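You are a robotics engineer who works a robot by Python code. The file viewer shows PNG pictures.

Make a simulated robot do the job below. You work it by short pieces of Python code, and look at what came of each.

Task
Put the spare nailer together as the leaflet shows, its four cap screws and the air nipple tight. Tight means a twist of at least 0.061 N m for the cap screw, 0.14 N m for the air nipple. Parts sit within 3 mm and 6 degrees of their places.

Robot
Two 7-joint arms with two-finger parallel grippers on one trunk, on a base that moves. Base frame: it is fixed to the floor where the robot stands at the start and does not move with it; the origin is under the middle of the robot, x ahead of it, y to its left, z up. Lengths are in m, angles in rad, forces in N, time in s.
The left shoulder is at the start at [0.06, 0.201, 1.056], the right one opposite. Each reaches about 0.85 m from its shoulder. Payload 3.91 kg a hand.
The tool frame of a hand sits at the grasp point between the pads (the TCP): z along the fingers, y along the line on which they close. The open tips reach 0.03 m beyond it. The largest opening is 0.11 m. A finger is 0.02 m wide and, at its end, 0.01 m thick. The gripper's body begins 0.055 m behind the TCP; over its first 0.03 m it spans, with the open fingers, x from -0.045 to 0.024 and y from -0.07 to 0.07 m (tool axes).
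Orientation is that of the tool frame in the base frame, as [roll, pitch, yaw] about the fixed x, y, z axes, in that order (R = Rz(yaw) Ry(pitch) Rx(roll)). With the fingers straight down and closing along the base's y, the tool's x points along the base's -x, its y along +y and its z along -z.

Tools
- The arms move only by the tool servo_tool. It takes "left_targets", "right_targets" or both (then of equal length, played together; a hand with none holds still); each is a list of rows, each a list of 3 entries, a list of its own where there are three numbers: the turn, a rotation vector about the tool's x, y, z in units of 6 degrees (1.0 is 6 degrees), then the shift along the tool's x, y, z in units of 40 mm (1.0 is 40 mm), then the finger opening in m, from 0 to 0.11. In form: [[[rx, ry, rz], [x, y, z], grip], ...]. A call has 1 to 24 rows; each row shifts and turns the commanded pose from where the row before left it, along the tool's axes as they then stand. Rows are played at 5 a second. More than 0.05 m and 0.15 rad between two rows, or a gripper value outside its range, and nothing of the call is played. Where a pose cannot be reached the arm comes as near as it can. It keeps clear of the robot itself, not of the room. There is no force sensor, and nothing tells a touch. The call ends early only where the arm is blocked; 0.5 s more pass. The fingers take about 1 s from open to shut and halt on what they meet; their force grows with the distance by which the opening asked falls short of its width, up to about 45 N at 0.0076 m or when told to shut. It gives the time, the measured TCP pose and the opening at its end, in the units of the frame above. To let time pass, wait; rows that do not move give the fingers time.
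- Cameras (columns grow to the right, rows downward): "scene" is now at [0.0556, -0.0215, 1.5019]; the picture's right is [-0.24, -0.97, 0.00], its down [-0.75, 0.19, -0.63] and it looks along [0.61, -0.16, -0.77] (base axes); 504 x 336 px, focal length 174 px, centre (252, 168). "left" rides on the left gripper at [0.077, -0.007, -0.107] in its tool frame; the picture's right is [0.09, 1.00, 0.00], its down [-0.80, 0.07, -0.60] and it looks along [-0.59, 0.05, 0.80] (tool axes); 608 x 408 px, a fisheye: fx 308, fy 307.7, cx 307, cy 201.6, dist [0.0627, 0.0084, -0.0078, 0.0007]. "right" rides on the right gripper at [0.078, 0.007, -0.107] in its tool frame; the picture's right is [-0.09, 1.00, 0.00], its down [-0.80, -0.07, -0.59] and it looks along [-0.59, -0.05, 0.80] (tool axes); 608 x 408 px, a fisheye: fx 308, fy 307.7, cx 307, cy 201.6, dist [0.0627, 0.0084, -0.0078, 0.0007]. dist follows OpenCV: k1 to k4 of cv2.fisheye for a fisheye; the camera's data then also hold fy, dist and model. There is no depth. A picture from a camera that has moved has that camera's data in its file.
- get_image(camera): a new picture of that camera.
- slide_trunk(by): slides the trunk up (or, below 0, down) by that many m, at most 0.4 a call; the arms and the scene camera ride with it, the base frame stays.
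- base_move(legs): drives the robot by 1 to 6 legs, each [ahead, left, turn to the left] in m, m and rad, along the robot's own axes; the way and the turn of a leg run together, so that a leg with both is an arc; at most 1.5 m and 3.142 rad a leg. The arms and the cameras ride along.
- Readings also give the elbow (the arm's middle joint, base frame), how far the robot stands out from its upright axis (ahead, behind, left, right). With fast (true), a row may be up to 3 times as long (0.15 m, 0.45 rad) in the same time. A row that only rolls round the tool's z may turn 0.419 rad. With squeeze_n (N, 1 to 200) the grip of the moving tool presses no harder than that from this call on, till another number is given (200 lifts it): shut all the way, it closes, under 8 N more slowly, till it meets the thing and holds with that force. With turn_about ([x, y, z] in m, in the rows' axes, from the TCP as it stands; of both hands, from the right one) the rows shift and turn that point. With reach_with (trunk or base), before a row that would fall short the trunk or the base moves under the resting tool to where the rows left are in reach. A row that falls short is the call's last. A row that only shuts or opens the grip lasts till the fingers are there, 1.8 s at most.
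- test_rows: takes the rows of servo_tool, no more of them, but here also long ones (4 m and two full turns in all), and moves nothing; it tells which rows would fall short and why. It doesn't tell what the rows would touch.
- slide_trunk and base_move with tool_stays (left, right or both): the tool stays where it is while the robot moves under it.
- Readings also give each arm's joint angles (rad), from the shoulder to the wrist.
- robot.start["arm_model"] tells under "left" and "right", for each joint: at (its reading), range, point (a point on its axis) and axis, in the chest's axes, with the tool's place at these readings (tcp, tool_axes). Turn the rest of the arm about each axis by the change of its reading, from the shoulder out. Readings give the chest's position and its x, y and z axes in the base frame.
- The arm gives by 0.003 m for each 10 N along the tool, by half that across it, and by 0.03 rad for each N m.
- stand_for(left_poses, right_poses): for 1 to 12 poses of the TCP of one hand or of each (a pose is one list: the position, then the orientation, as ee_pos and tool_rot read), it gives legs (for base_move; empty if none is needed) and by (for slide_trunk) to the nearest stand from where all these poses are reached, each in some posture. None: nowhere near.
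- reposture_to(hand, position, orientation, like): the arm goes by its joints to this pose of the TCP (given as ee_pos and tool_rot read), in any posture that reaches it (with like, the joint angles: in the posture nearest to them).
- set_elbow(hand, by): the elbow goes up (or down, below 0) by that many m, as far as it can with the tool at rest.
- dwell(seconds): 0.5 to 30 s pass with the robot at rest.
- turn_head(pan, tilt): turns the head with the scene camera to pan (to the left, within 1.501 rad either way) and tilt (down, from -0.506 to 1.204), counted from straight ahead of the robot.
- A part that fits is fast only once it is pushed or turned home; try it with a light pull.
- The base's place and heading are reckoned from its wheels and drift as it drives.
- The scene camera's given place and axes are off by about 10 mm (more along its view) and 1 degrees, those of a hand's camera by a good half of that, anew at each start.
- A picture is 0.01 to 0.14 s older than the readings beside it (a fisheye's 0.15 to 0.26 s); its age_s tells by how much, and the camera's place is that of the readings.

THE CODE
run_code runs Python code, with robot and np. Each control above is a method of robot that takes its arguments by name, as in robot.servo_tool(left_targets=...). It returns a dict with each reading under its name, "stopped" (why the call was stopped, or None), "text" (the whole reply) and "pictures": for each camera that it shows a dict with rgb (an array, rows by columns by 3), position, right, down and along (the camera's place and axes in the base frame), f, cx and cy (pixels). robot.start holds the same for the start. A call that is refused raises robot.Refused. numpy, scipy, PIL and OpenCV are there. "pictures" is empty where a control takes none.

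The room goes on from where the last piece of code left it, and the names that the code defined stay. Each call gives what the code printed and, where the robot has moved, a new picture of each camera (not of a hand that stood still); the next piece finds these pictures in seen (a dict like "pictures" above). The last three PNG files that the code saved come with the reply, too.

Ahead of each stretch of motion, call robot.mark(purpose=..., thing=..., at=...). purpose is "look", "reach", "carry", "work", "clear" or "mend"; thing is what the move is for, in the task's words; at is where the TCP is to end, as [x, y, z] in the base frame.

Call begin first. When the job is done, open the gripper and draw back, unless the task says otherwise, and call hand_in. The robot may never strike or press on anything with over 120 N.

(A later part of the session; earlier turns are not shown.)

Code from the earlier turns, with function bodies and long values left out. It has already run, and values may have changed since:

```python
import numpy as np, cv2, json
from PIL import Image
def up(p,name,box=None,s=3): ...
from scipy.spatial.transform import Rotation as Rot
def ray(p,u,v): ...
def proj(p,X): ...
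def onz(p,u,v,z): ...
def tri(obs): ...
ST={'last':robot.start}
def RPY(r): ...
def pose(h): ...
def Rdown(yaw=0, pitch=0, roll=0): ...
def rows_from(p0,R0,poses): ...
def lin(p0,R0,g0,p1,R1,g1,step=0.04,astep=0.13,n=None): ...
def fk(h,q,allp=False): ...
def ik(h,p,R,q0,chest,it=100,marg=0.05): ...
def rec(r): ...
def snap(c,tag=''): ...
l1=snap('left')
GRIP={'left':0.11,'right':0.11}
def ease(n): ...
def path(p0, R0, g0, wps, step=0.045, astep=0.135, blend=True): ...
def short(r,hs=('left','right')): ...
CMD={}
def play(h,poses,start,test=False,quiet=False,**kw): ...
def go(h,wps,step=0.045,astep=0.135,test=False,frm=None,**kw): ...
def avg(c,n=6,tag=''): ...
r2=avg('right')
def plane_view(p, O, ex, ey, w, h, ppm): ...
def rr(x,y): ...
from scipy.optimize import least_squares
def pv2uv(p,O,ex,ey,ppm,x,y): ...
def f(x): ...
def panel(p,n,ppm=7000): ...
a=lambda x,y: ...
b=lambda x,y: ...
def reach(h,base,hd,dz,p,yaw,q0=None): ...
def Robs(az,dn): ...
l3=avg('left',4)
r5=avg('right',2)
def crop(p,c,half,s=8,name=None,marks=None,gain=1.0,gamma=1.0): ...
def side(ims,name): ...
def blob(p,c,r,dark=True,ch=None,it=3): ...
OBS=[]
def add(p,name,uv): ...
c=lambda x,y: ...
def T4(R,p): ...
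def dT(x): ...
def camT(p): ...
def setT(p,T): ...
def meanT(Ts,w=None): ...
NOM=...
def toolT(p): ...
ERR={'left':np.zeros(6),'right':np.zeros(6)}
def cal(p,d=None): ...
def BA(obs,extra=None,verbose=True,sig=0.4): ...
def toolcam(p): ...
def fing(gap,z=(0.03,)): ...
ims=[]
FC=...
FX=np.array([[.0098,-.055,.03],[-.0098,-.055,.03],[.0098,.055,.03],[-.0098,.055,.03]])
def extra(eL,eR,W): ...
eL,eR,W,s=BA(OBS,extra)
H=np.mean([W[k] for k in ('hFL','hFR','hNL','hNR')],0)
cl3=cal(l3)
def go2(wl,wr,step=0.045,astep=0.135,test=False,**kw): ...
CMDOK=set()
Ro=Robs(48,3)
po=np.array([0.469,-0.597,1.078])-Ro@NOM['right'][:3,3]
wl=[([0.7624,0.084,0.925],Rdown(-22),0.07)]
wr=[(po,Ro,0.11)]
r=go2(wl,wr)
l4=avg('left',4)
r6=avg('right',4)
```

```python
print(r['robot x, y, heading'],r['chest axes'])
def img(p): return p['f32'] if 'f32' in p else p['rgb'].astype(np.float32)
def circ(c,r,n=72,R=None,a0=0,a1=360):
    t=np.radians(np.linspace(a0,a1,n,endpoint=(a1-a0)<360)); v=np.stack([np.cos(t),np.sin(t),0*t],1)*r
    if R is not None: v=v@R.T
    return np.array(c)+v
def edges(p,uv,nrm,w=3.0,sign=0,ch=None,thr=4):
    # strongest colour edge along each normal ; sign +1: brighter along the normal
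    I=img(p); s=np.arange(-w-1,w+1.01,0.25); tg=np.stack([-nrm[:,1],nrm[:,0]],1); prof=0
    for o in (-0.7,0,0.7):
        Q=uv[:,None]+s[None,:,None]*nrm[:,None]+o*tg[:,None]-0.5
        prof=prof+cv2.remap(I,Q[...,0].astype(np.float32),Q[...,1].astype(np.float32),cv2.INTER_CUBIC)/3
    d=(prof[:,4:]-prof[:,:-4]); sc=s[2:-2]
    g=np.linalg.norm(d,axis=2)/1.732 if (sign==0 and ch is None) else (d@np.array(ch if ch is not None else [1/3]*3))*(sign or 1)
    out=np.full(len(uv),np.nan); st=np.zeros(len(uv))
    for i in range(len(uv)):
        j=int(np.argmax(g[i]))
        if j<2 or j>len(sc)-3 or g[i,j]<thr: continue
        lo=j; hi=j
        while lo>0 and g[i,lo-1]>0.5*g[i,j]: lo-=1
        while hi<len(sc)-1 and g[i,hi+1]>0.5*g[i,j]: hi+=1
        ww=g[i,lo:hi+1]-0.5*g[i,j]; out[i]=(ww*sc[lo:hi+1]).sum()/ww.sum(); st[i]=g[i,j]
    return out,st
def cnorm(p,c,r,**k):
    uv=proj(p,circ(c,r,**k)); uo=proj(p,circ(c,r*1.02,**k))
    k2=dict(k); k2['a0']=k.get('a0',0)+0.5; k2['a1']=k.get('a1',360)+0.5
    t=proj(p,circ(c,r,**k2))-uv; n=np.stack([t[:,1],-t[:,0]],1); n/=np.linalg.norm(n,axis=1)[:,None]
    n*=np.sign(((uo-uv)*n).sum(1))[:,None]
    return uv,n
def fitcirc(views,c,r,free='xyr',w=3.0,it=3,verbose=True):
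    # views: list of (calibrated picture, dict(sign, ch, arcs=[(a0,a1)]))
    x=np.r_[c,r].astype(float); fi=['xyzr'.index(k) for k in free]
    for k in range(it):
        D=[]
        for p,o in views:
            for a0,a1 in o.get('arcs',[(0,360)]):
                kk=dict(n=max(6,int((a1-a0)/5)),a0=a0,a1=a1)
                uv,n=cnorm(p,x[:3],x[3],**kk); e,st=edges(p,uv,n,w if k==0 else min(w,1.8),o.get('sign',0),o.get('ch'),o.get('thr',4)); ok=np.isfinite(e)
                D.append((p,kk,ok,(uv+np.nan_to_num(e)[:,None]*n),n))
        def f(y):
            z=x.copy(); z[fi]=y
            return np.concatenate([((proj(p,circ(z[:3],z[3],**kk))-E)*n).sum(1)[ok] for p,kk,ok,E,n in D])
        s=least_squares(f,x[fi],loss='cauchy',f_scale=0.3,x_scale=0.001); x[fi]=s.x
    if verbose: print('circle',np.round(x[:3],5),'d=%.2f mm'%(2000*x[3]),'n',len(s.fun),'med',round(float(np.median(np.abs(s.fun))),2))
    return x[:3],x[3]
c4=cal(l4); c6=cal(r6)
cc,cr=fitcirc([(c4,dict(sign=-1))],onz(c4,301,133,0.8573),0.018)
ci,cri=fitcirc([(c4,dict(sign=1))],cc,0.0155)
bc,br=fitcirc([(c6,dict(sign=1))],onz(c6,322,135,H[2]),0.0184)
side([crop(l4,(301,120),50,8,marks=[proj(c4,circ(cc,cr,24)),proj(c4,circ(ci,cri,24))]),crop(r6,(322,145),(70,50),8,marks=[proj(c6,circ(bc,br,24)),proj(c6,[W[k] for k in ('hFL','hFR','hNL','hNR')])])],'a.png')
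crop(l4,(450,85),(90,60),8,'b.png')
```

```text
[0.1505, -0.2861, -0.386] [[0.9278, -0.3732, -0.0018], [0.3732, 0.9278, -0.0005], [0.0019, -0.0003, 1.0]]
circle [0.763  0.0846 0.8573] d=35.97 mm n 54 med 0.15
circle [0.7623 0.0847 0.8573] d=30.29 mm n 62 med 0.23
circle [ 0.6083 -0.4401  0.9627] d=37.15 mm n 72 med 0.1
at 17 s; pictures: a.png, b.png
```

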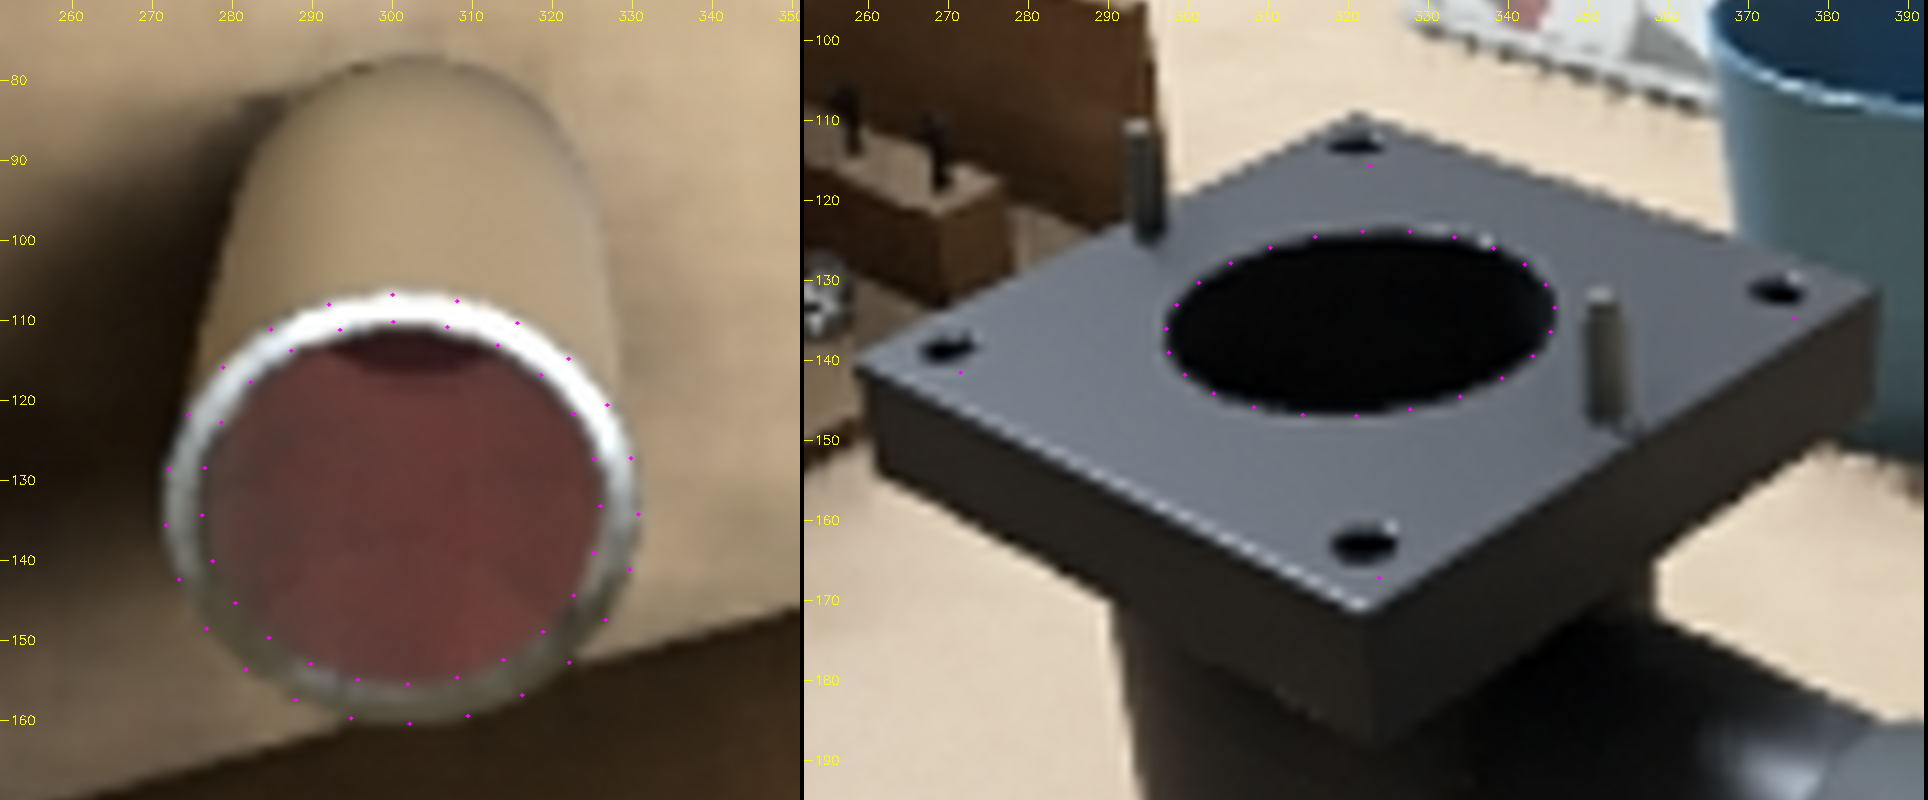

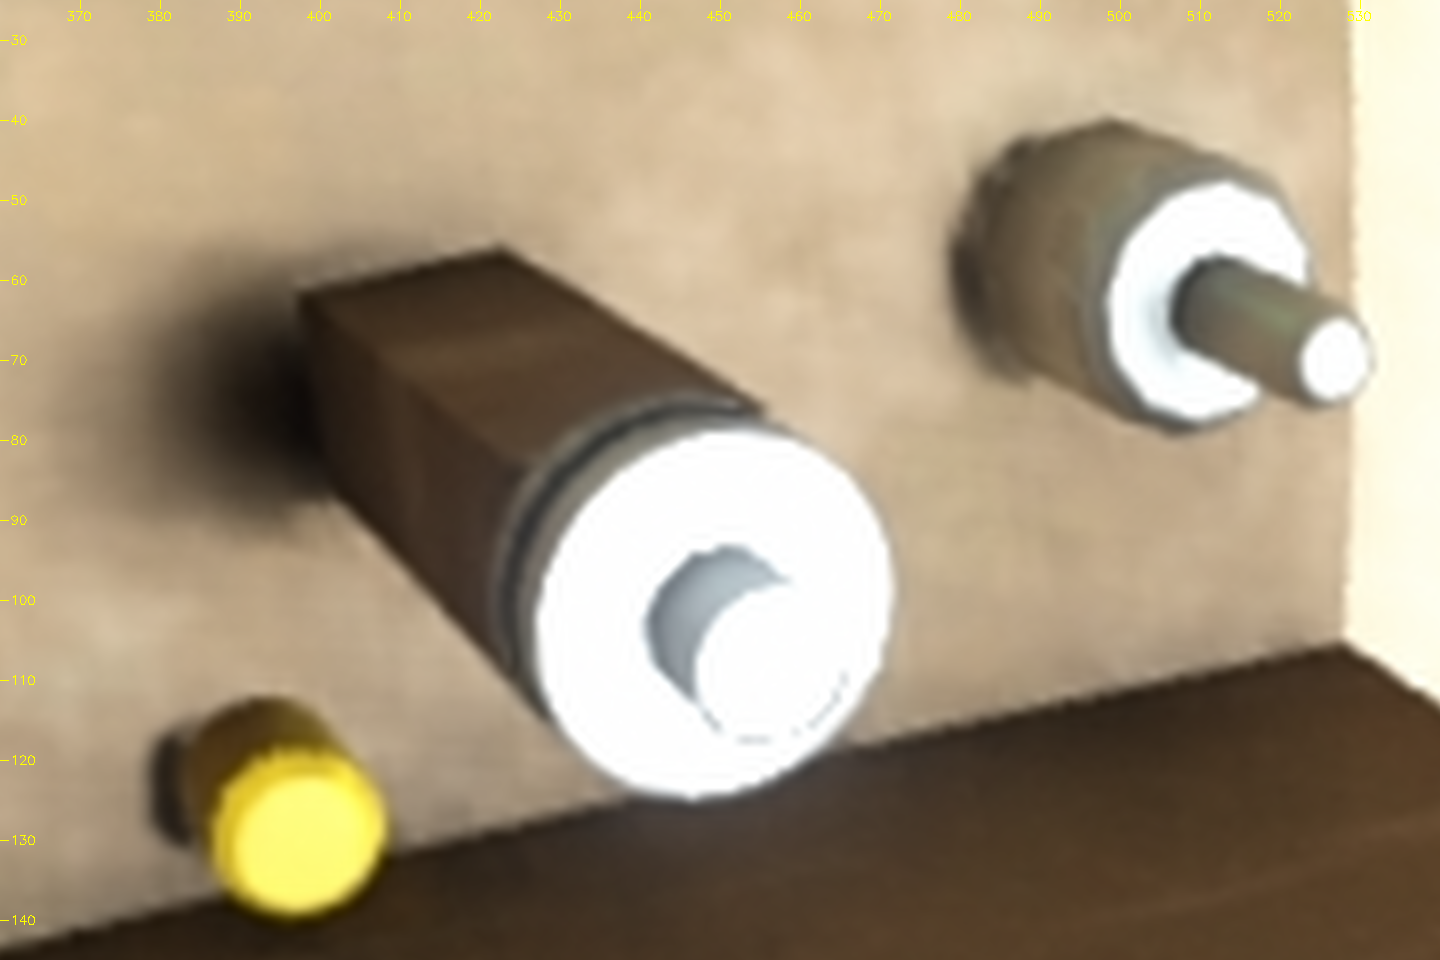

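```python
POSE={'left':toolT(l4),'right':toolT(r6)}
CUR={'left':l4,'right':r6}
def pose(h): T=POSE[h]; return T[:3,3].copy(),T[:3,:3].copy()
def look(h,n=3,tag=''):
    p=avg(h,n,tag); POSE[h]=toolT(p); CUR[h]=p; return p
def play(h,poses,start,test=False,quiet=False,n=3,**kw):
    rows=rows_from(start[0],start[1],poses)
    if test:
        print(len(rows),robot.test_rows(**{h+'_targets':rows[:24]})['text']); return
    for i in range(0,len(rows),24):
        r=rec(robot.servo_tool(**{h+'_targets':rows[i:i+24]},**kw))
        if r['stopped']: break
    GRIP[h]=poses[-1][2]; CMD[h]=(poses[-1][0],poses[-1][1])
    look(h,n); p,R=pose(h)
    if not quiet:
        print('t=%.1f'%r['clock'],h,np.round(p,4),'gap',r[h+'_finger_gap'],'err mm',np.round((p-poses[-1][0])*1000,1),'deg',np.round(np.degrees(Rot.from_matrix(R@poses[-1][1].T).as_rotvec()),2),'q',r[h+'_joint angles'],('STOPPED '+str(r['stopped'])) if r['stopped'] else '')
    return r
def grip(h,g,**kw):
    p,R=pose(h); return play(h,[(p,R,g)],(p,R),**kw)
def yawof(R): return np.degrees(np.arctan2(-R[1,0],-R[0,0]))
p,R=pose('left'); print(p,yawof(R),R[:,2])
tg=[0.7627,0.0846,0.8573+0.03-0.0125]
robot.mark(purpose='reach',thing='cylinder sleeve (step 2)',at=tg)
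go('left',[(tg,Rdown(yawof(R)),0.05)],step=0.02)
l5=CUR['left']; c5=cal(l5)
fitcirc([(c5,dict(sign=1))],cc,0.01515)
fitcirc([(c5,dict(sign=1)),(c4,dict(sign=1))],cc,0.01515,free='xyzr')
crop(l5,(305,170),(100,80),6,'a.png')
```

```text
[0.7633 0.0874 0.9233] -21.74800044516574 [-0.0007  0.0023 -1.    ]
t=18.5 left [0.7625 0.084  0.8754] gap 0.05 err mm [-0.2 -0.6  0.6] deg [-0.01  0.13 -0.1 ] q [0.63, 0.684, -0.206, 1.264, -0.143, 0.962, -0.703] 
circle [0.763  0.0855 0.8573] d=31.56 mm n 43 med 0.13
circle [0.7619 0.0852 0.8583] d=30.28 mm n 105 med 0.41
at 19 s; pictures: scene, left, a.png
```

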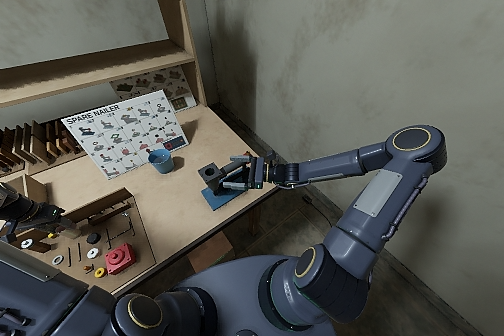

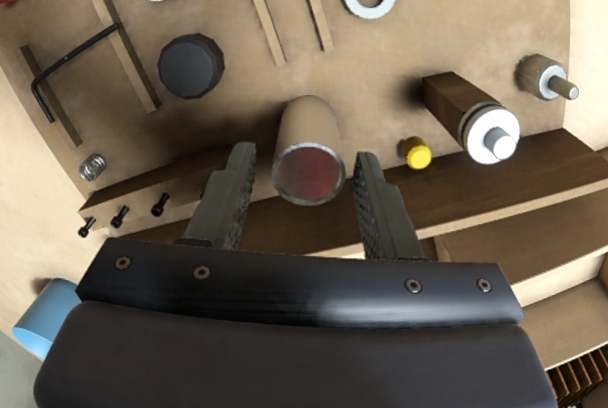

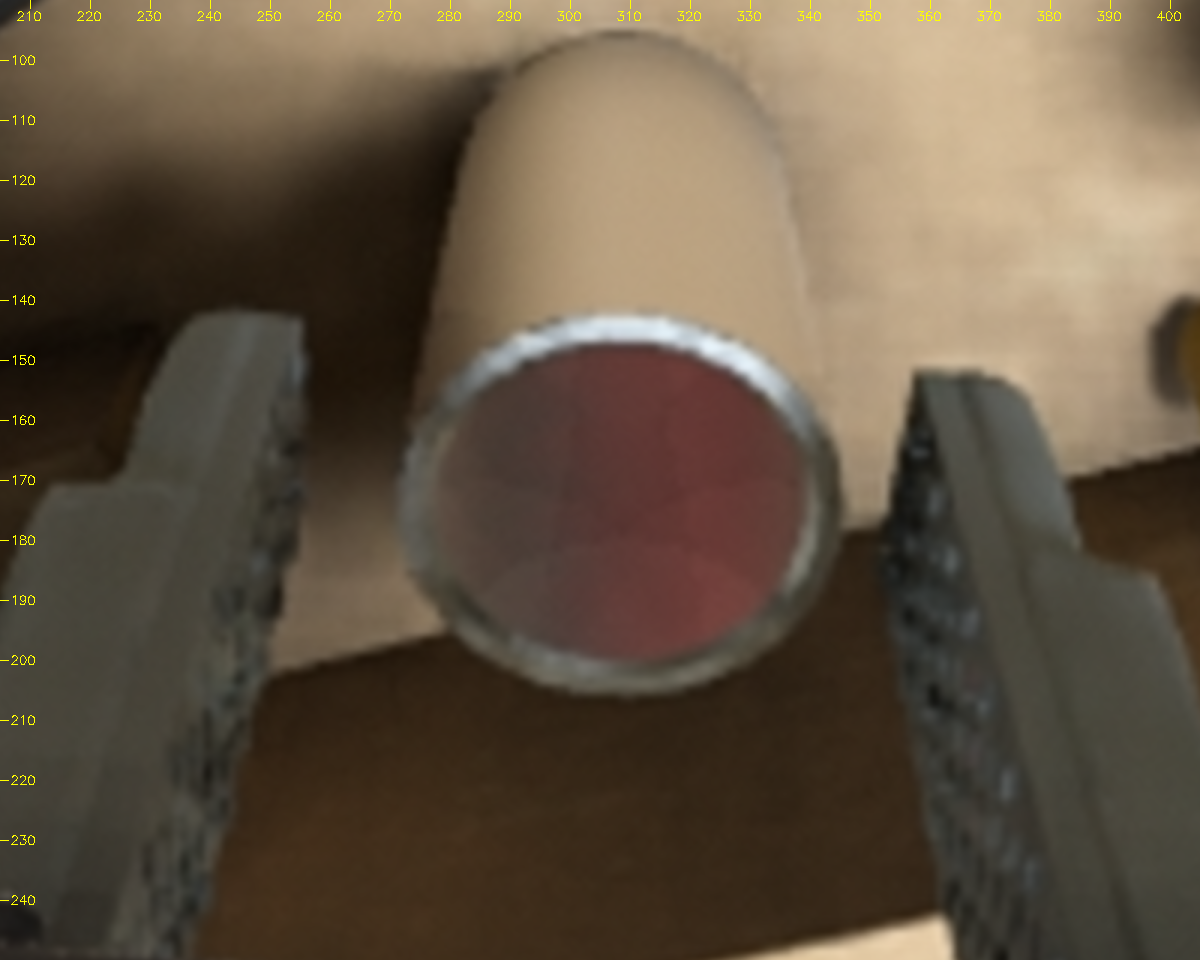

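```python
p,R=pose('left'); p1=np.array([0.7626,0.0853,p[2]])
play('left',[(p1,R,0.046),(p1,R,0.0)],(p,R),squeeze_n=30)
l6=CUR['left']; t6=toolcam(l6)
ct,_=fitcirc([(t6,dict(sign=1,ch=[-0.5,1,0.5]))],[0,0,0.018],0.0155)
crop(l6,(305,160),(80,80),6,'a.png',marks=[proj(t6,circ(ct,0.018,36)),proj(t6,circ(ct+[0,0,0.071],0.018,36))])
```

```text
t=19.8 left [0.7606 0.0844 0.8758] gap 0.0352 err mm [-2.  -0.9  0.4] deg [-0.25 -0.16  0.1 ] q [0.635, 0.682, -0.202, 1.265, -0.14, 0.962, -0.709] 
circle [-0.0004  0.      0.018 ] d=29.90 mm n 53 med 0.22
at 20 s; pictures: scene, left, a.png
```

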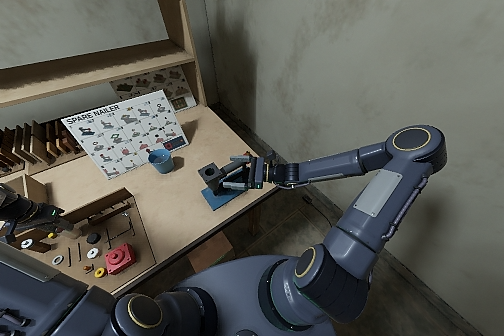

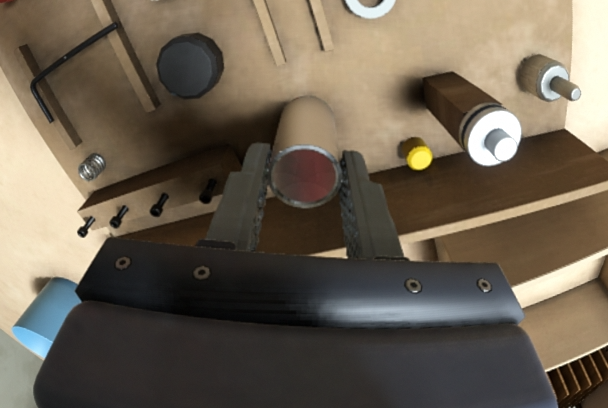

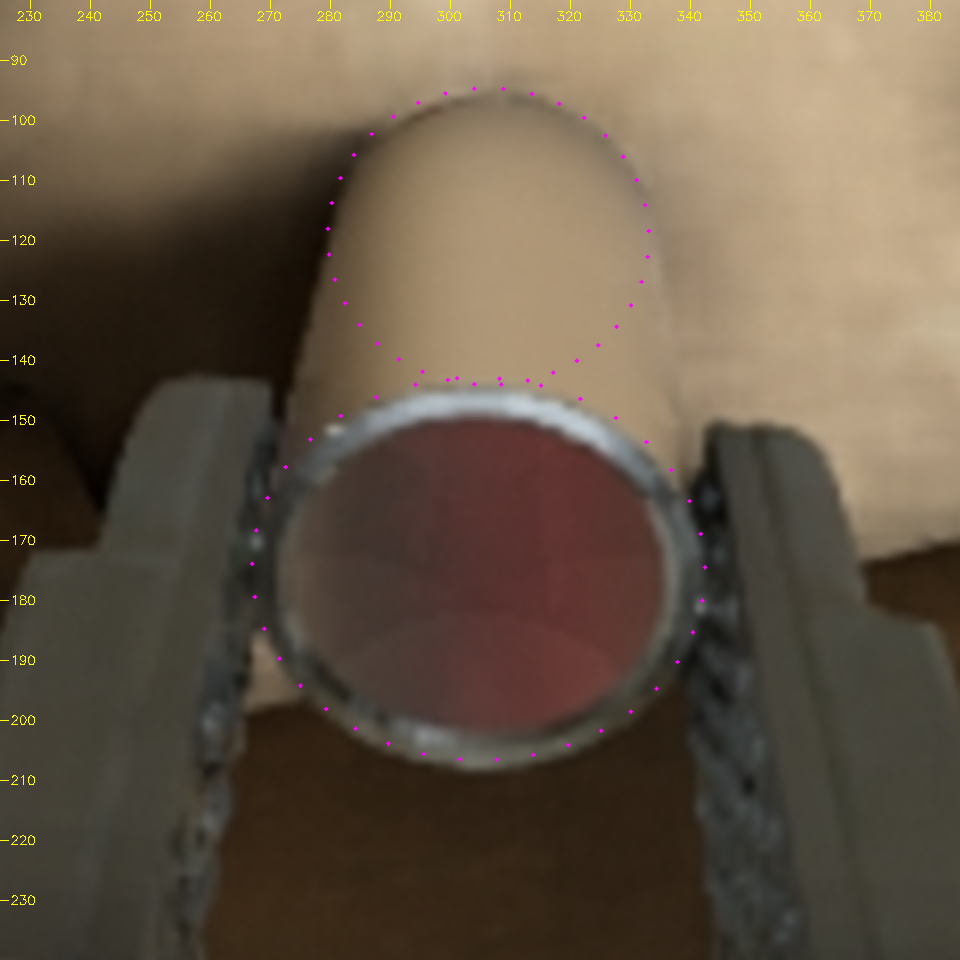

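```python
def gray(p): return img(p).mean(2).astype(np.float32)
def shift(p,q,c,half):
    a=gray(p); b_=gray(q); u,v=int(c[0]),int(c[1])
    t=a[v-half:v+half,u-half:u+half]; M=np.array([[1,0,u-half],[0,1,v-half]],np.float32)
    cc_,M=cv2.findTransformECC(t,b_,M,cv2.MOTION_TRANSLATION,(3,60,1e-5),None,1)
    return M[:,2]-[u-half,v-half]
for c_ in ((192,66),(494,136),(545,78),(92,167),(418,154),(50,70)): print(c_,shift(l5,l6,c_,24))
for p in (l4,l5,l6):
    A=T4(p['tR'],p['tp']); B=camT(p)@np.linalg.inv(NOM['left']); print(A[:3,3],B[:3,3],np.degrees(Rot.from_matrix(A[:3,:3]@B[:3,:3].T).as_rotvec()))
```

```text
(192, 66) [-0.7933 -0.373 ]
(494, 136) [0.9822 1.6096]
(545, 78) [1.7787 0.6305]
(92, 167) [-0.5671 -0.3596]
(418, 154) [0.5001 0.6355]
(50, 70) [-0.7245 -0.6513]
[0.7637 0.0874 0.9232] [0.7629 0.0874 0.9233] [-0.1119  0.1115  0.1127]
[0.7623 0.0831 0.8747] [0.7626 0.0849 0.876 ] [-0.0596  0.016  -0.041 ]
[0.7617 0.0847 0.8749] [0.7594 0.0842 0.8766] [-0.0447  0.041   0.0963]
at 20 s; pictures: none, as the robot has not moved
```

```python
YH=-88.7
p,R=pose('left')
tg=[H[0],H[1],1.061]
wps=[(p+[0,0,0.05],R,0.0,0.03),([0.72,-0.05,1.03],Rdown(-40),0.0),([0.62,-0.38,1.09],Rdown(YH+6),0.0),([H[0],H[1],1.085],Rdown(YH),0.0,0.03),(tg,Rdown(YH),0.0,0.015)]
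go('left',wps,test=True)
robot.mark(purpose='carry',thing='cylinder sleeve (step 2)',at=tg)
go('left',wps)
l7=CUR['left']; r7=look('right')
side([crop(l7,(305,140),(80,80),5,gamma=0.8),crop(r7,(322,90),(80,90),5,gamma=0.8)],'a.png')
```

```text
19 every row is in reach
t=24.6 left [ 0.6054 -0.4454  1.0626] gap 0.0352 err mm [-0.5 -0.7  1.6] deg [-0.06  0.19 -0.06] q [-0.37, 0.641, 0.227, 1.386, -0.436, 1.349, -0.456]
at 25 s; pictures: scene, left, a.png
```

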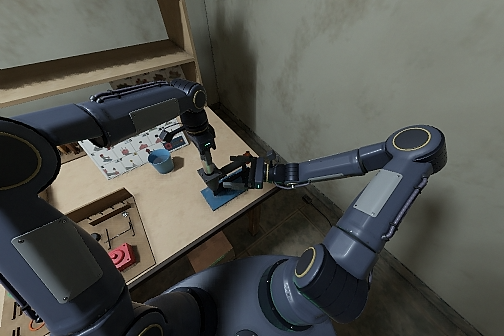

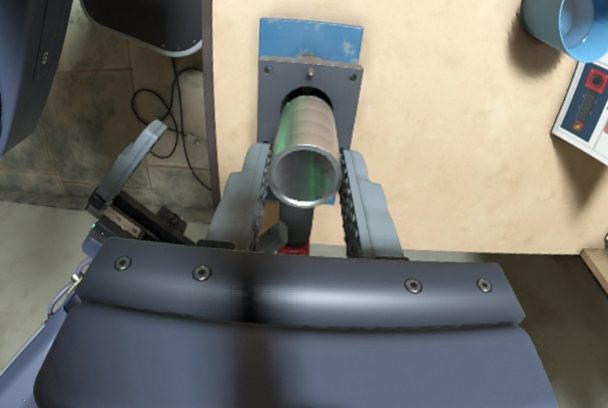

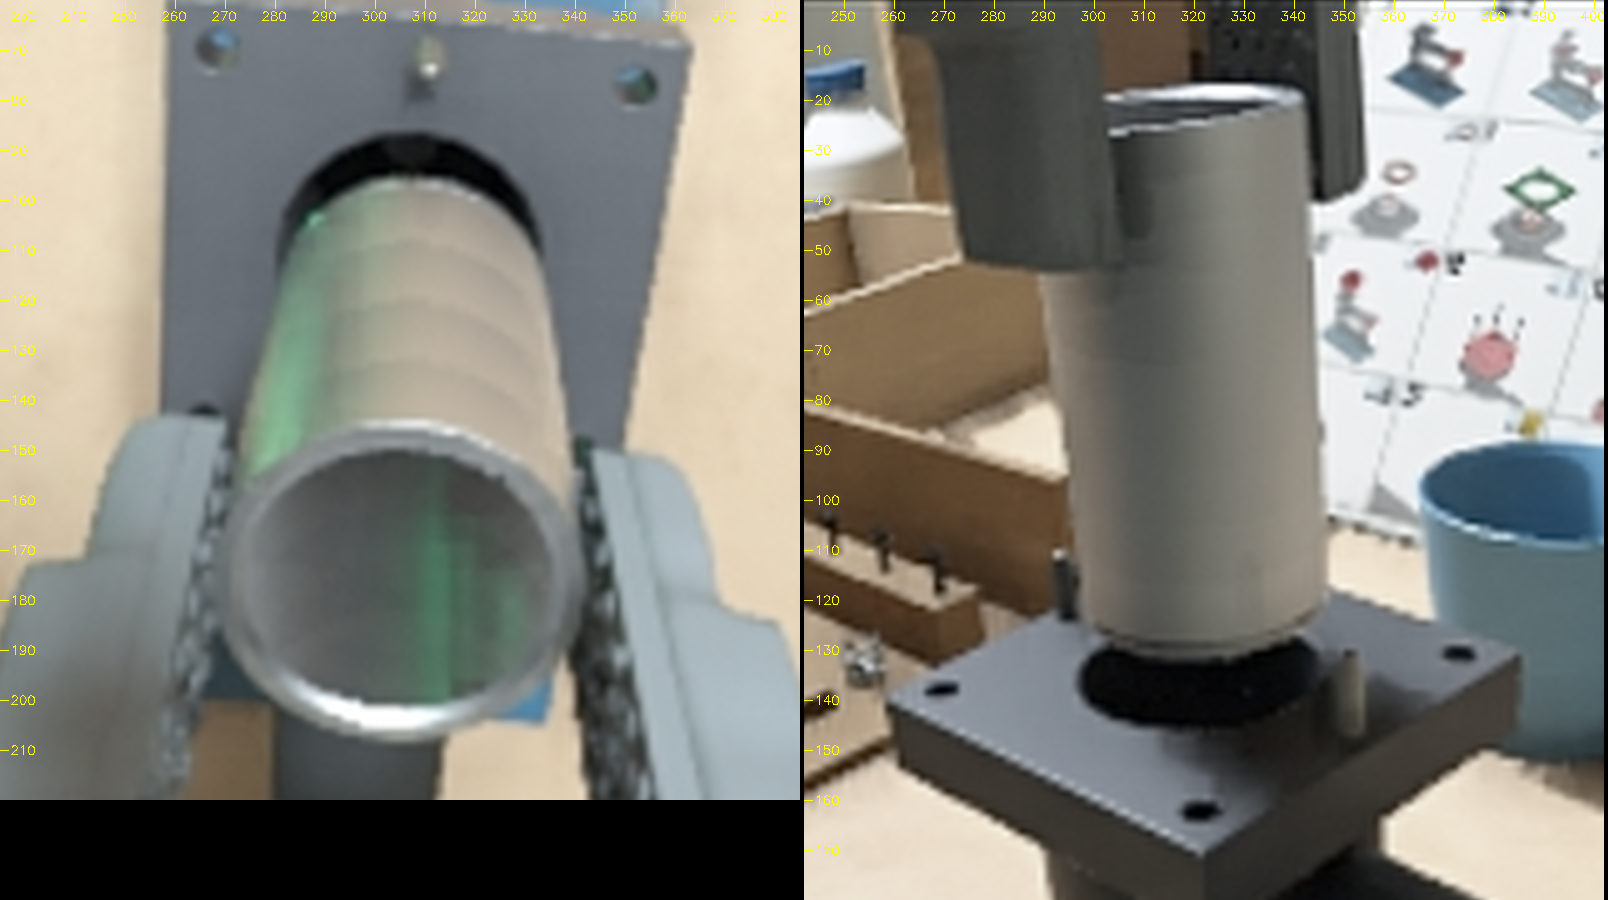

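```python
def fitmodel(model,x0,prior=None,w=2.5,it=3,scale=0.3,verbose=False):
    # model(x) -> list of (picture, pts3d, opts); normal of each curve: to the left of travel in the picture, or away from opts['ctr']
    x=np.array(x0,float)
    for k in range(it):
        D=[]
        for p,X,o in model(x):
            uv=proj(p,X); t=np.gradient(uv,axis=0); n=np.stack([t[:,1],-t[:,0]],1); n/=np.linalg.norm(n,axis=1)[:,None]+1e-12
            if 'ctr' in o: n*=np.sign(((uv-proj(p,o['ctr']))*n).sum(1))[:,None]
            e,st=edges(p,uv,n,o.get('w',w) if k==0 else min(o.get('w',w),1.8),o.get('sign',0),o.get('ch'),o.get('thr',4)); ok=np.isfinite(e)
            D.append((ok,uv+np.nan_to_num(e)[:,None]*n,n,o.get('wt',1.0)))
        def f(y):
            res=[wt*((proj(p,X)-E)*n).sum(1)[ok]/scale for (p,X,o),(ok,E,n,wt) in zip(model(y),D)]
            if prior is not None: res.append(prior(y))
            return np.concatenate(res)
        s=least_squares(f,x,loss='soft_l1' if k==0 else 'cauchy',f_scale=1.5,x_scale=0.001); x=s.x
    if verbose:
        print('  curves (n, median px):',[(int(ok.sum()),round(float(np.median(np.abs(((proj(p,X)-E)*n).sum(1)[ok]))),2) if ok.any() else None) for (p,X,o),(ok,E,n,wt) in zip(model(x),D)])
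    return x
def seg(a,b,n=15): return np.linspace(np.array(a,float),np.array(b,float),n)
def sil(p,a,b,r,sgn,n=15):
    a=np.array(a,float); b=np.array(b,float); ax=(b-a)/np.linalg.norm(b-a); v=p['position']-a; v-=ax*(v@ax); d=np.linalg.norm(v); v/=d
    o=r*(v*r/d+sgn*np.cross(ax,v)*np.sqrt(1-(r/d)**2)); return seg(a+o,b+o,n)
def azto(p,c): d=p['position']-np.array(c); return np.degrees(np.arctan2(d[1],d[0]))
RH=Rot.from_euler('z',1.3,degrees=True).as_matrix(); TH=T4(RH,H)
HOLE={'NL':(-.028,.028),'NR':(-.028,-.028),'FL':(.028,.028),'FR':(.028,-.028)}
def inhead(p): c=cal(p); return setT(p,np.linalg.inv(TH)@camT(c))
def moved(p,x): T=camT(p); T=T.copy(); T[:3,3]+=x[:3]; T[:3,:3]=Rot.from_rotvec(x[3:6]).as_matrix()@T[:3,:3]; return setT(p,T)
def locate(p,feat,w=4,sp=0.002,sr=0.002,verbose=True,init=None):
    # camera pose in the head frame from known curves; returns the picture with its pose in the head frame
    q=inhead(p)
    x=fitmodel(lambda x:[(m,X,o) for m in [moved(q,x)] for X,o in feat(m)],np.zeros(6) if init is None else init,lambda x:np.r_[x[:3]/sp,x[3:]/sr]*1.5,w=w,it=4,verbose=verbose)
    if verbose: print('  camera shift mm',np.round(x[:3]*1e3,2),'deg',np.round(np.degrees(x[3:]),2))
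    m=moved(q,x); m['dx']=x; return m
def holes(ks,z=0,r=0.0025): return [(circ([*HOLE[k],z],r,24),dict(ctr=[*HOLE[k],z])) for k in ks]
def fl(i,a=-0.033,b=0.033,z=0,s=0.035):
    return {'N':seg([-s,a,z],[-s,b,z]),'F':seg([s,a,z],[s,b,z]),'L':seg([a,s,z],[b,s,z]),'R':seg([a,-s,z],[b,-s,z])}[i]
h6=locate(r6,lambda m:holes(HOLE)+[(circ([0,0,0],0.0185),dict(ctr=[0,0,0],sign=1))],init=np.array([-0.001,0.001,-0.002,0,0,0]))
h7=locate(r7,lambda m:holes(['NL','NR','FR'])+[(circ([0,0,0],0.0185,a0=150,a1=300,n=30),dict(ctr=[0,0,0],sign=1))],init=h6['dx'])
g7=locate(l7,lambda m:holes(['NL','FL'])+[(circ([0,0,0],0.0185,a0=10,a1=170,n=30),dict(ctr=[0,0,0],sign=1))])
out=np.vstack([fl(k) for k in 'NFLR']+[X for X,o in holes(HOLE)])
side([crop(l7,(305,120),(70,70),6,gamma=0.8,marks=[proj(g7,out)]),crop(r6,(322,140),(70,50),7,gamma=0.8,marks=[proj(h6,out)])],'a.png')
```

```text
curves (n, median px): [(22, 0.11), (24, 0.12), (17, 0.25), (21, 0.24), (72, 0.12)]
  camera shift mm [-2.32 -3.22 -0.65] deg [ 0.05  0.04 -0.24]
  curves (n, median px): [(24, 0.14), (24, 0.11), (24, 0.11), (29, 0.21)]
  camera shift mm [-1.21 -2.78 -0.49] deg [ 0.04  0.16 -0.03]
  curves (n, median px): [(15, 0.09), (24, 0.14), (30, 0.14)]
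  camera shift mm [ 0.77 -1.11 -1.66] deg [-0.   -0.01 -0.01]
at 25 s; pictures: a.png
```

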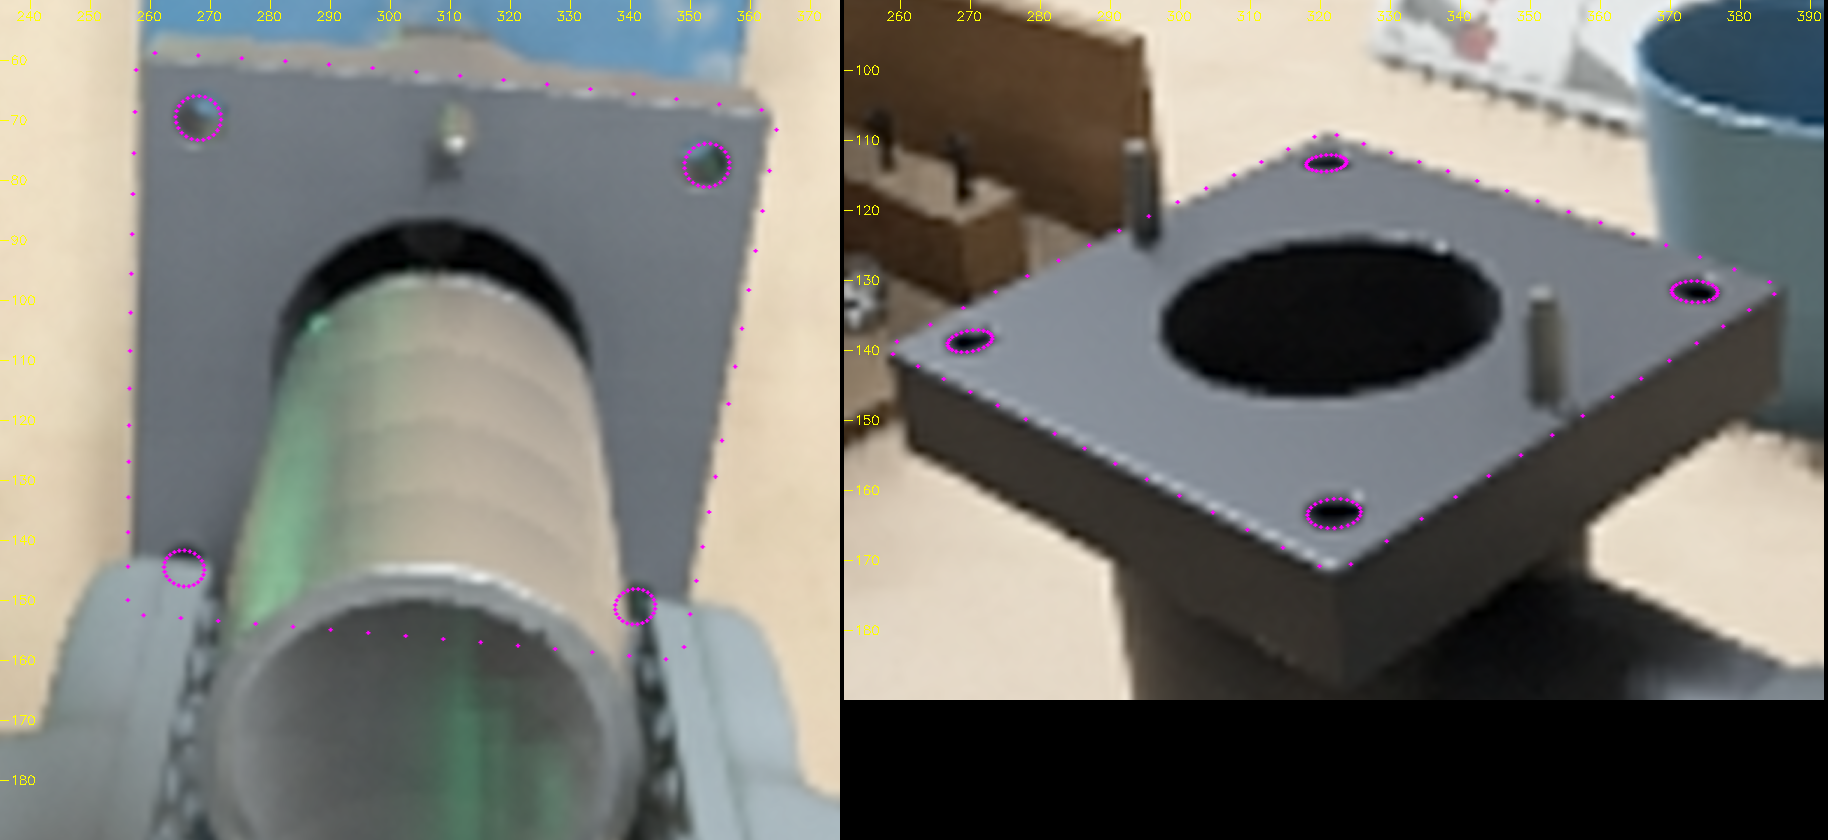

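```python
def cylmodel(g,h):
    def m(x):
        b=x[:3]; t=np.r_[x[3:5],x[2]+x[5]]; r=x[6]; u=lambda f:b+(t-b)*f
        return [(h,sil(h,u(.1),u(.6),r,1),{}),(h,sil(h,u(.1),u(.6),r,-1),{}),
                (g,sil(g,u(.1),u(.6),r,1),{}),(g,sil(g,u(.1),u(.6),r,-1),{}),
                (g,circ(b+[0,0,0.001],r,30,a0=20,a1=160),dict(ctr=b,sign=-1)),
                (g,circ(t,0.015,40,a0=30,a1=150),dict(ctr=t,sign=1)),(g,circ(t,0.015,30,a0=230,a1=310),dict(ctr=t,sign=1)),
                (h,circ(b,r-0.001,20,a0=190,a1=265),dict(ctr=b,sign=-1)),
                (h,circ(t,r,20,a0=0,a1=70),dict(ctr=t,sign=-1))]
    return m
m=cylmodel(g7,h7)
x=fitmodel(m,[0,0,0.009,0,0,0.071,0.018],verbose=True,w=3); print(np.round(x*1e3,2))
side([crop(l7,(305,140),(70,75),6,gamma=0.8,marks=[proj(p,X) for p,X,o in m(x) if p is g7]),crop(r7,(322,85),(60,75),6,gamma=0.8,marks=[proj(p,X) for p,X,o in m(x) if p is h7])],'a.png')
```

```text
curves (n, median px): [(14, 0.36), (14, 0.3), (15, 0.54), (15, 0.23), (30, 0.15), (22, 0.21), (0, None), (20, 0.12), (17, 0.23)]
[ 0.74 -1.85 10.75  0.78 -1.56 67.45 17.83]
at 25 s; pictures: a.png
```

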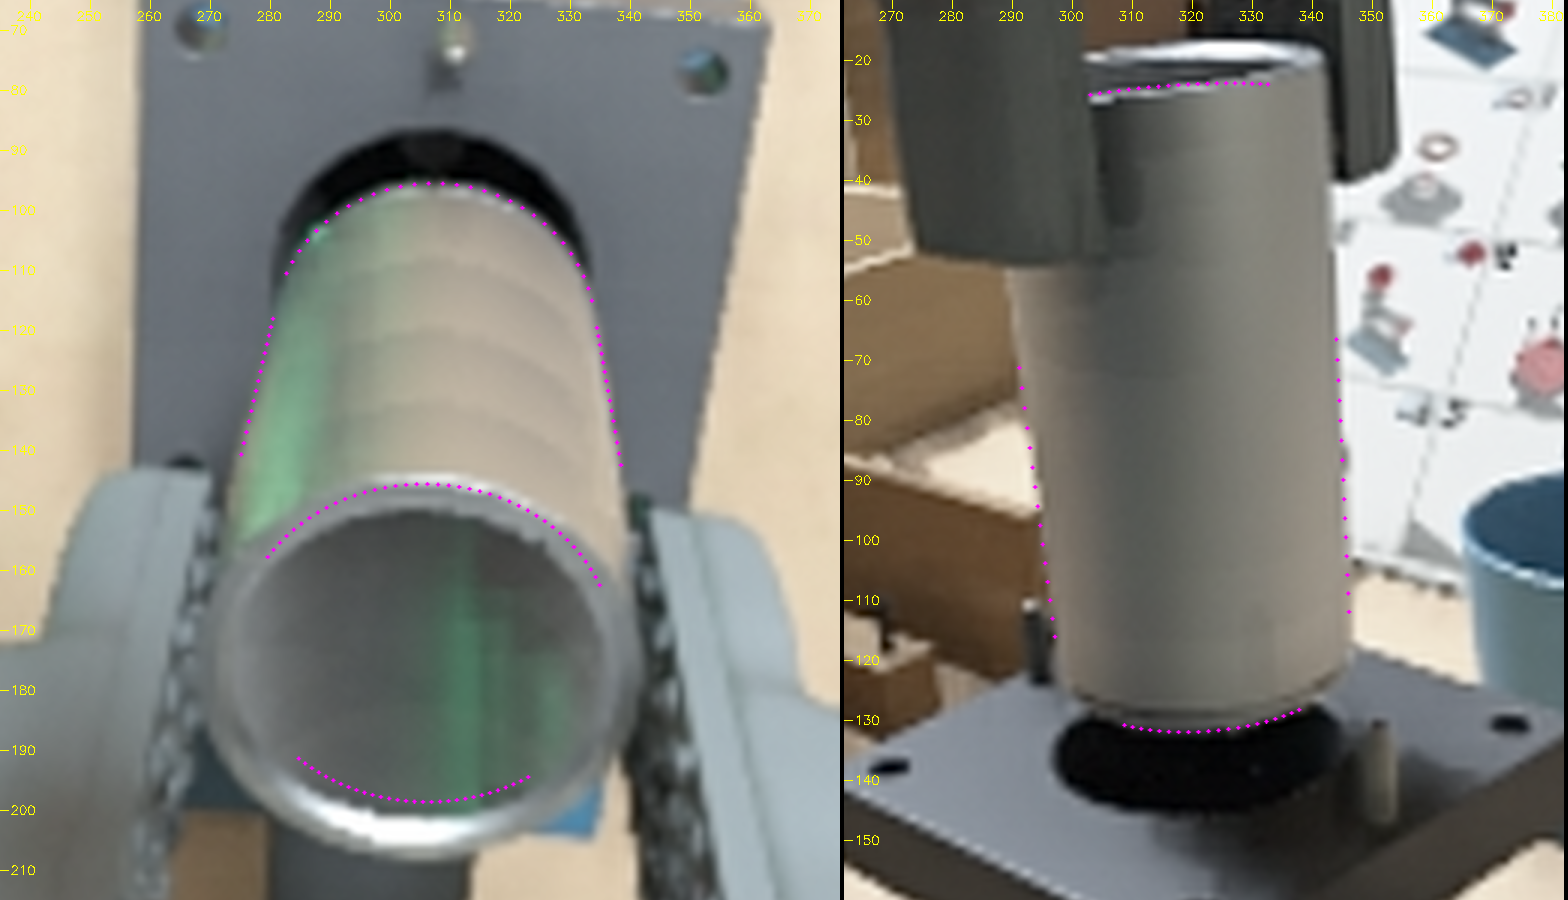

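```python
x=fitmodel(m,[0.0007,-0.0018,0.0107,0.0007,-0.0018,0.072,0.0179],verbose=True,w=2); print(np.round(x*1e3,2))
TG=lambda g:camT(g)@np.linalg.inv(NOM['left']@dT(ERR['left']))   # tool in head frame
T7=TG(g7); print('tool in head',T7[:3,3]*1e3,'z axis',T7[:3,2],'yaw',yawof(T7[:3,:3]))
print('in tool',np.linalg.inv(T7)@np.r_[x[:3],1],np.linalg.inv(T7)@np.r_[x[3:5],x[2]+x[5],1])
def nudge(d,g=None,step=0.01,dyaw=0,h='left',**kw):
    p,R=pose(h); return go(h,[(p+RH@np.array(d),Rot.from_euler('z',dyaw,degrees=True).as_matrix()@R,g)],step=step,**kw)
d=[-x[0],-x[1],-0.007]; nudge(d)
l8=CUR['left']; r8=look('right')
h8=locate(r8,lambda m:holes(['NL','NR','FR'])+[(circ([0,0,0],0.0185,a0=190,a1=260,n=20),dict(ctr=[0,0,0],sign=1))],init=h7['dx'])
g8=locate(l8,lambda m:holes(['NL','FL'])+[(circ([0,0,0],0.0185,a0=40,a1=140,n=30),dict(ctr=[0,0,0],sign=1))],init=g7['dx'])
print('tool moved',(TG(g8)[:3,3]-T7[:3,3])*1e3,'asked',np.array(d)*1e3)
m=cylmodel(g8,h8)
x8=fitmodel(m,x+np.r_[d,d[:2],0,0],verbose=True,w=2.5); print(np.round(x8*1e3,2))
side([crop(l8,(305,140),(70,75),6,gamma=0.8,marks=[proj(p,X) for p,X,o in m(x8) if p is g8]),crop(r8,(322,85),(60,75),6,gamma=0.8,marks=[proj(p,X) for p,X,o in m(x8) if p is h8])],'a.png')
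```

```text
curves (n, median px): [(15, 0.7), (15, 0.18), (15, 0.66), (15, 0.13), (30, 0.22), (40, 0.18), (11, 1.74), (20, 0.12), (20, 0.15)]
[ 0.87 -1.87 10.71  0.29 -1.31 72.28 17.82]
tool in head [ 0.3194 -1.779  98.1947] z axis [-0.0032 -0.0011 -1.    ] yaw -90.0620652478725
in tool [0.     0.0008 0.0875 1.    ] [0.0005 0.     0.0152 1.    ]
t=25.2 left [ 0.6049 -0.4423  1.055 ] gap 0.0352 err mm [ 0.5  1.2 -0.5] deg [ 0.03  0.05 -0.  ] q [-0.363, 0.641, 0.225, 1.41, -0.44, 1.325, -0.454] 
  curves (n, median px): [(24, 0.13), (24, 0.11), (24, 0.12), (20, 0.1)]
  camera shift mm [-1.32 -2.79 -0.54] deg [ 0.04  0.13 -0.02]
  curves (n, median px): [(15, 0.14), (24, 0.18), (30, 0.08)]
  camera shift mm [ 0.3  -1.56  1.81] deg [-0.01 -0.01 -0.01]
tool moved [-0.8601  2.6395 -4.0499] asked [-0.8664  1.8717 -7.    ]
  curves (n, median px): [(13, 0.34), (14, 0.16), (15, 0.39), (15, 0.14), (30, 0.18), (40, 0.12), (30, 0.25), (1, 0.1), (18, 0.29)]
[ 0.02 -0.26  3.53 -0.47 -0.91 70.85 17.97]
at 25 s; pictures: scene, left, a.png
```

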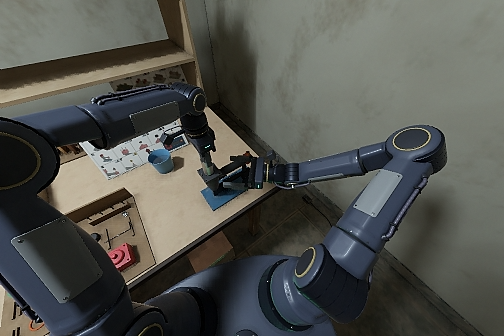

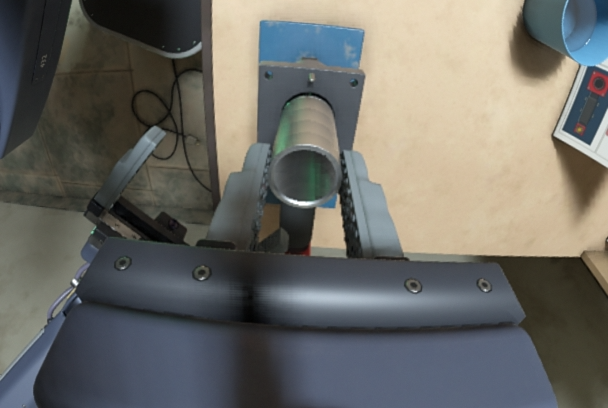

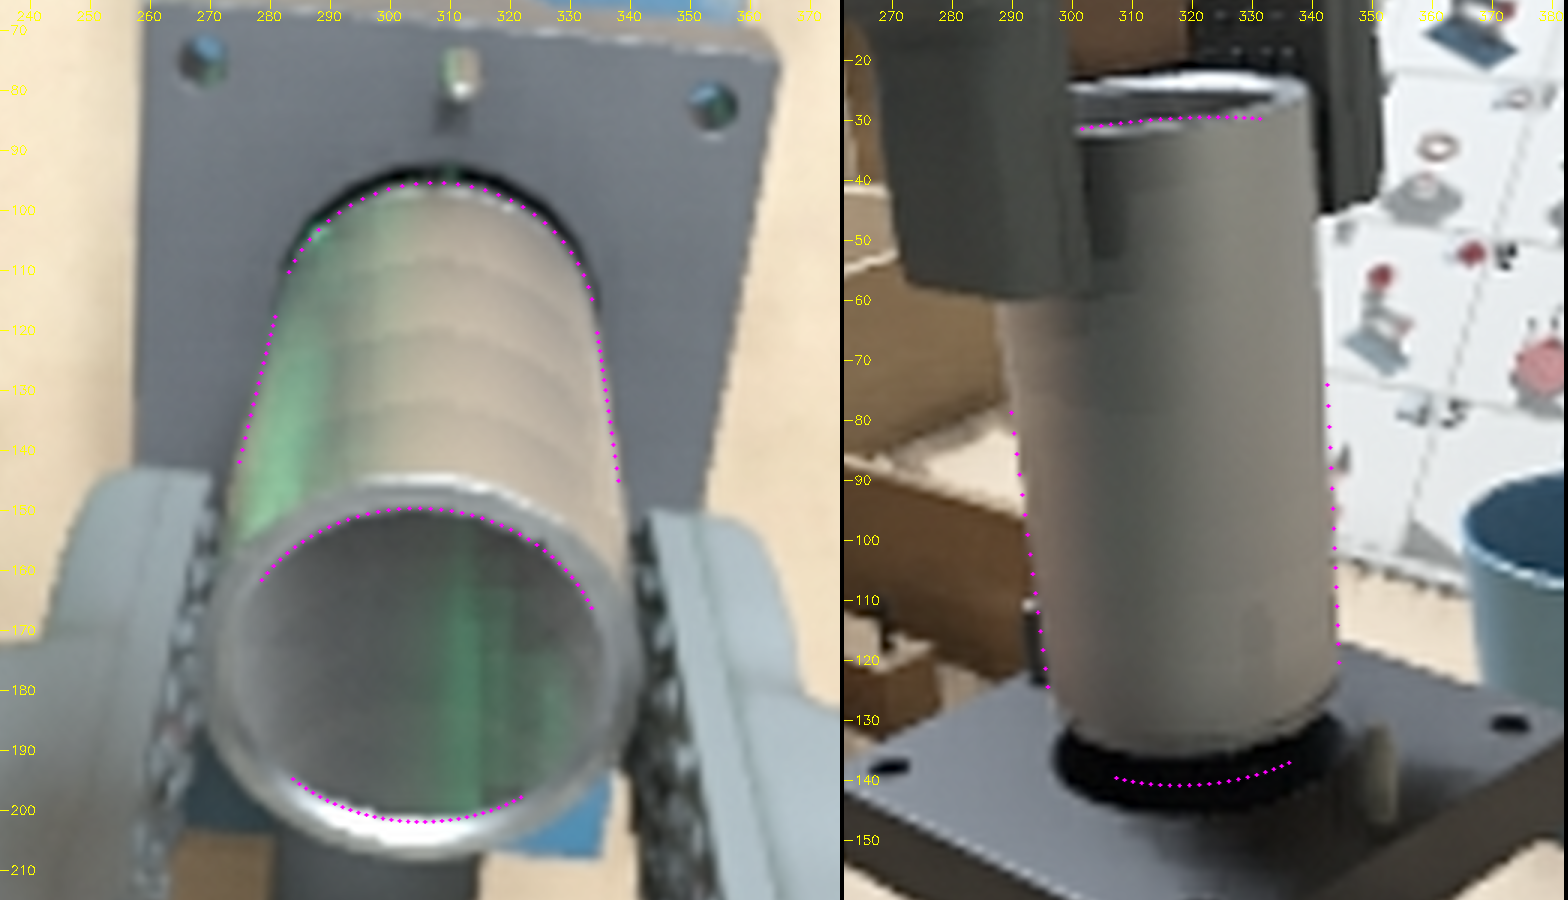

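```python
E=lambda p:T4(p['tR'],p['tp'])
c7=E(l6)@np.linalg.inv(toolT(l6))@T4(Rdown(YH),tg)
p7=toolT(l7); c8=E(l7)@np.linalg.inv(p7)@T4(p7[:3,:3],p7[:3,3]+RH@np.array(d))
print('cmd7',c7[:3,3],'cmd8',c8[:3,3],'pred move',RH.T@(c8[:3,3]-c7[:3,3])*1e3)
for p,g in ((l7,g7),(l8,g8)): print('ee',p['tp'],'cam',(camT(p)@np.linalg.inv(NOM['left']))[:3,3],'vision',(TH@TG(g))[:3,3])
```

```text
cmd7 [ 0.6075 -0.4445  1.0604] cmd8 [ 0.6042 -0.4447  1.0555] pred move [-3.2735 -0.0613 -4.8978]
ee [ 0.6051 -0.4465  1.0625] cam [ 0.6056 -0.4443  1.0627] vision [ 0.6062 -0.4465  1.0609]
ee [ 0.6045 -0.4429  1.055 ] cam [ 0.6054 -0.4417  1.0551] vision [ 0.6053 -0.4439  1.0569]
at 25 s; pictures: none, as the robot has not moved
```

```python
l9=avg('left',3); r9=avg('right',3)
print(shift(l8,l9,(352,82),10),shift(l8,l9,(270,76),10),shift(r8,r9,(300,50),14),shift(r7,r9,(300,50),14))
print(l8['position'],l9['position'],l8['age_s'],l9['age_s'])
print(ST['last']['text'])
```

```text
[-0.0072  0.0022] [0.0063 0.0053] [-0.007   0.0085] [-1.8831  5.6188]
[ 0.5973 -0.3654  1.1617] [ 0.5973 -0.3654  1.1617] 0.168 0.168
clock: 25.2
left_ee_pos: [0.6045, -0.4429, 1.055]
left_tool_rot: [-3.136, 0.002, 1.593]
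left_finger_gap: 0.0352
left_joint angles: [-0.363, 0.641, 0.225, 1.41, -0.44, 1.325, -0.454]
left_elbow: [0.4653, -0.1704, 1.3374]
right_ee_pos: [0.5332, -0.5146, 0.994]
right_tool_rot: [-3.094, -1.515, 0.794]
right_finger_gap: 0.11
right_joint angles: [0.796, 0.815, 0.702, 2.128, 1.325, 0.719, 0.314]
right_elbow: [0.1977, -0.7943, 1.2168]
left joints allow a turn about the tool's z of: [2.793, -4.538]
trunk travel left (down, up): [-0.501, 0.089]
robot x, y, heading: [0.1505, -0.2861, -0.386]
stands out: [0.54, 0.287, 0.3, 0.528]
chest position: [0.151, -0.2916, 1.0561]
chest axes: [[0.9278, -0.3732, -0.0021], [0.3732, 0.9278, 0.0007], [0.0017, -0.0014, 1.0]]
head pan, tilt: [-0.248, 0.883]
at 25 s; pictures: none, as the robot has not moved
```

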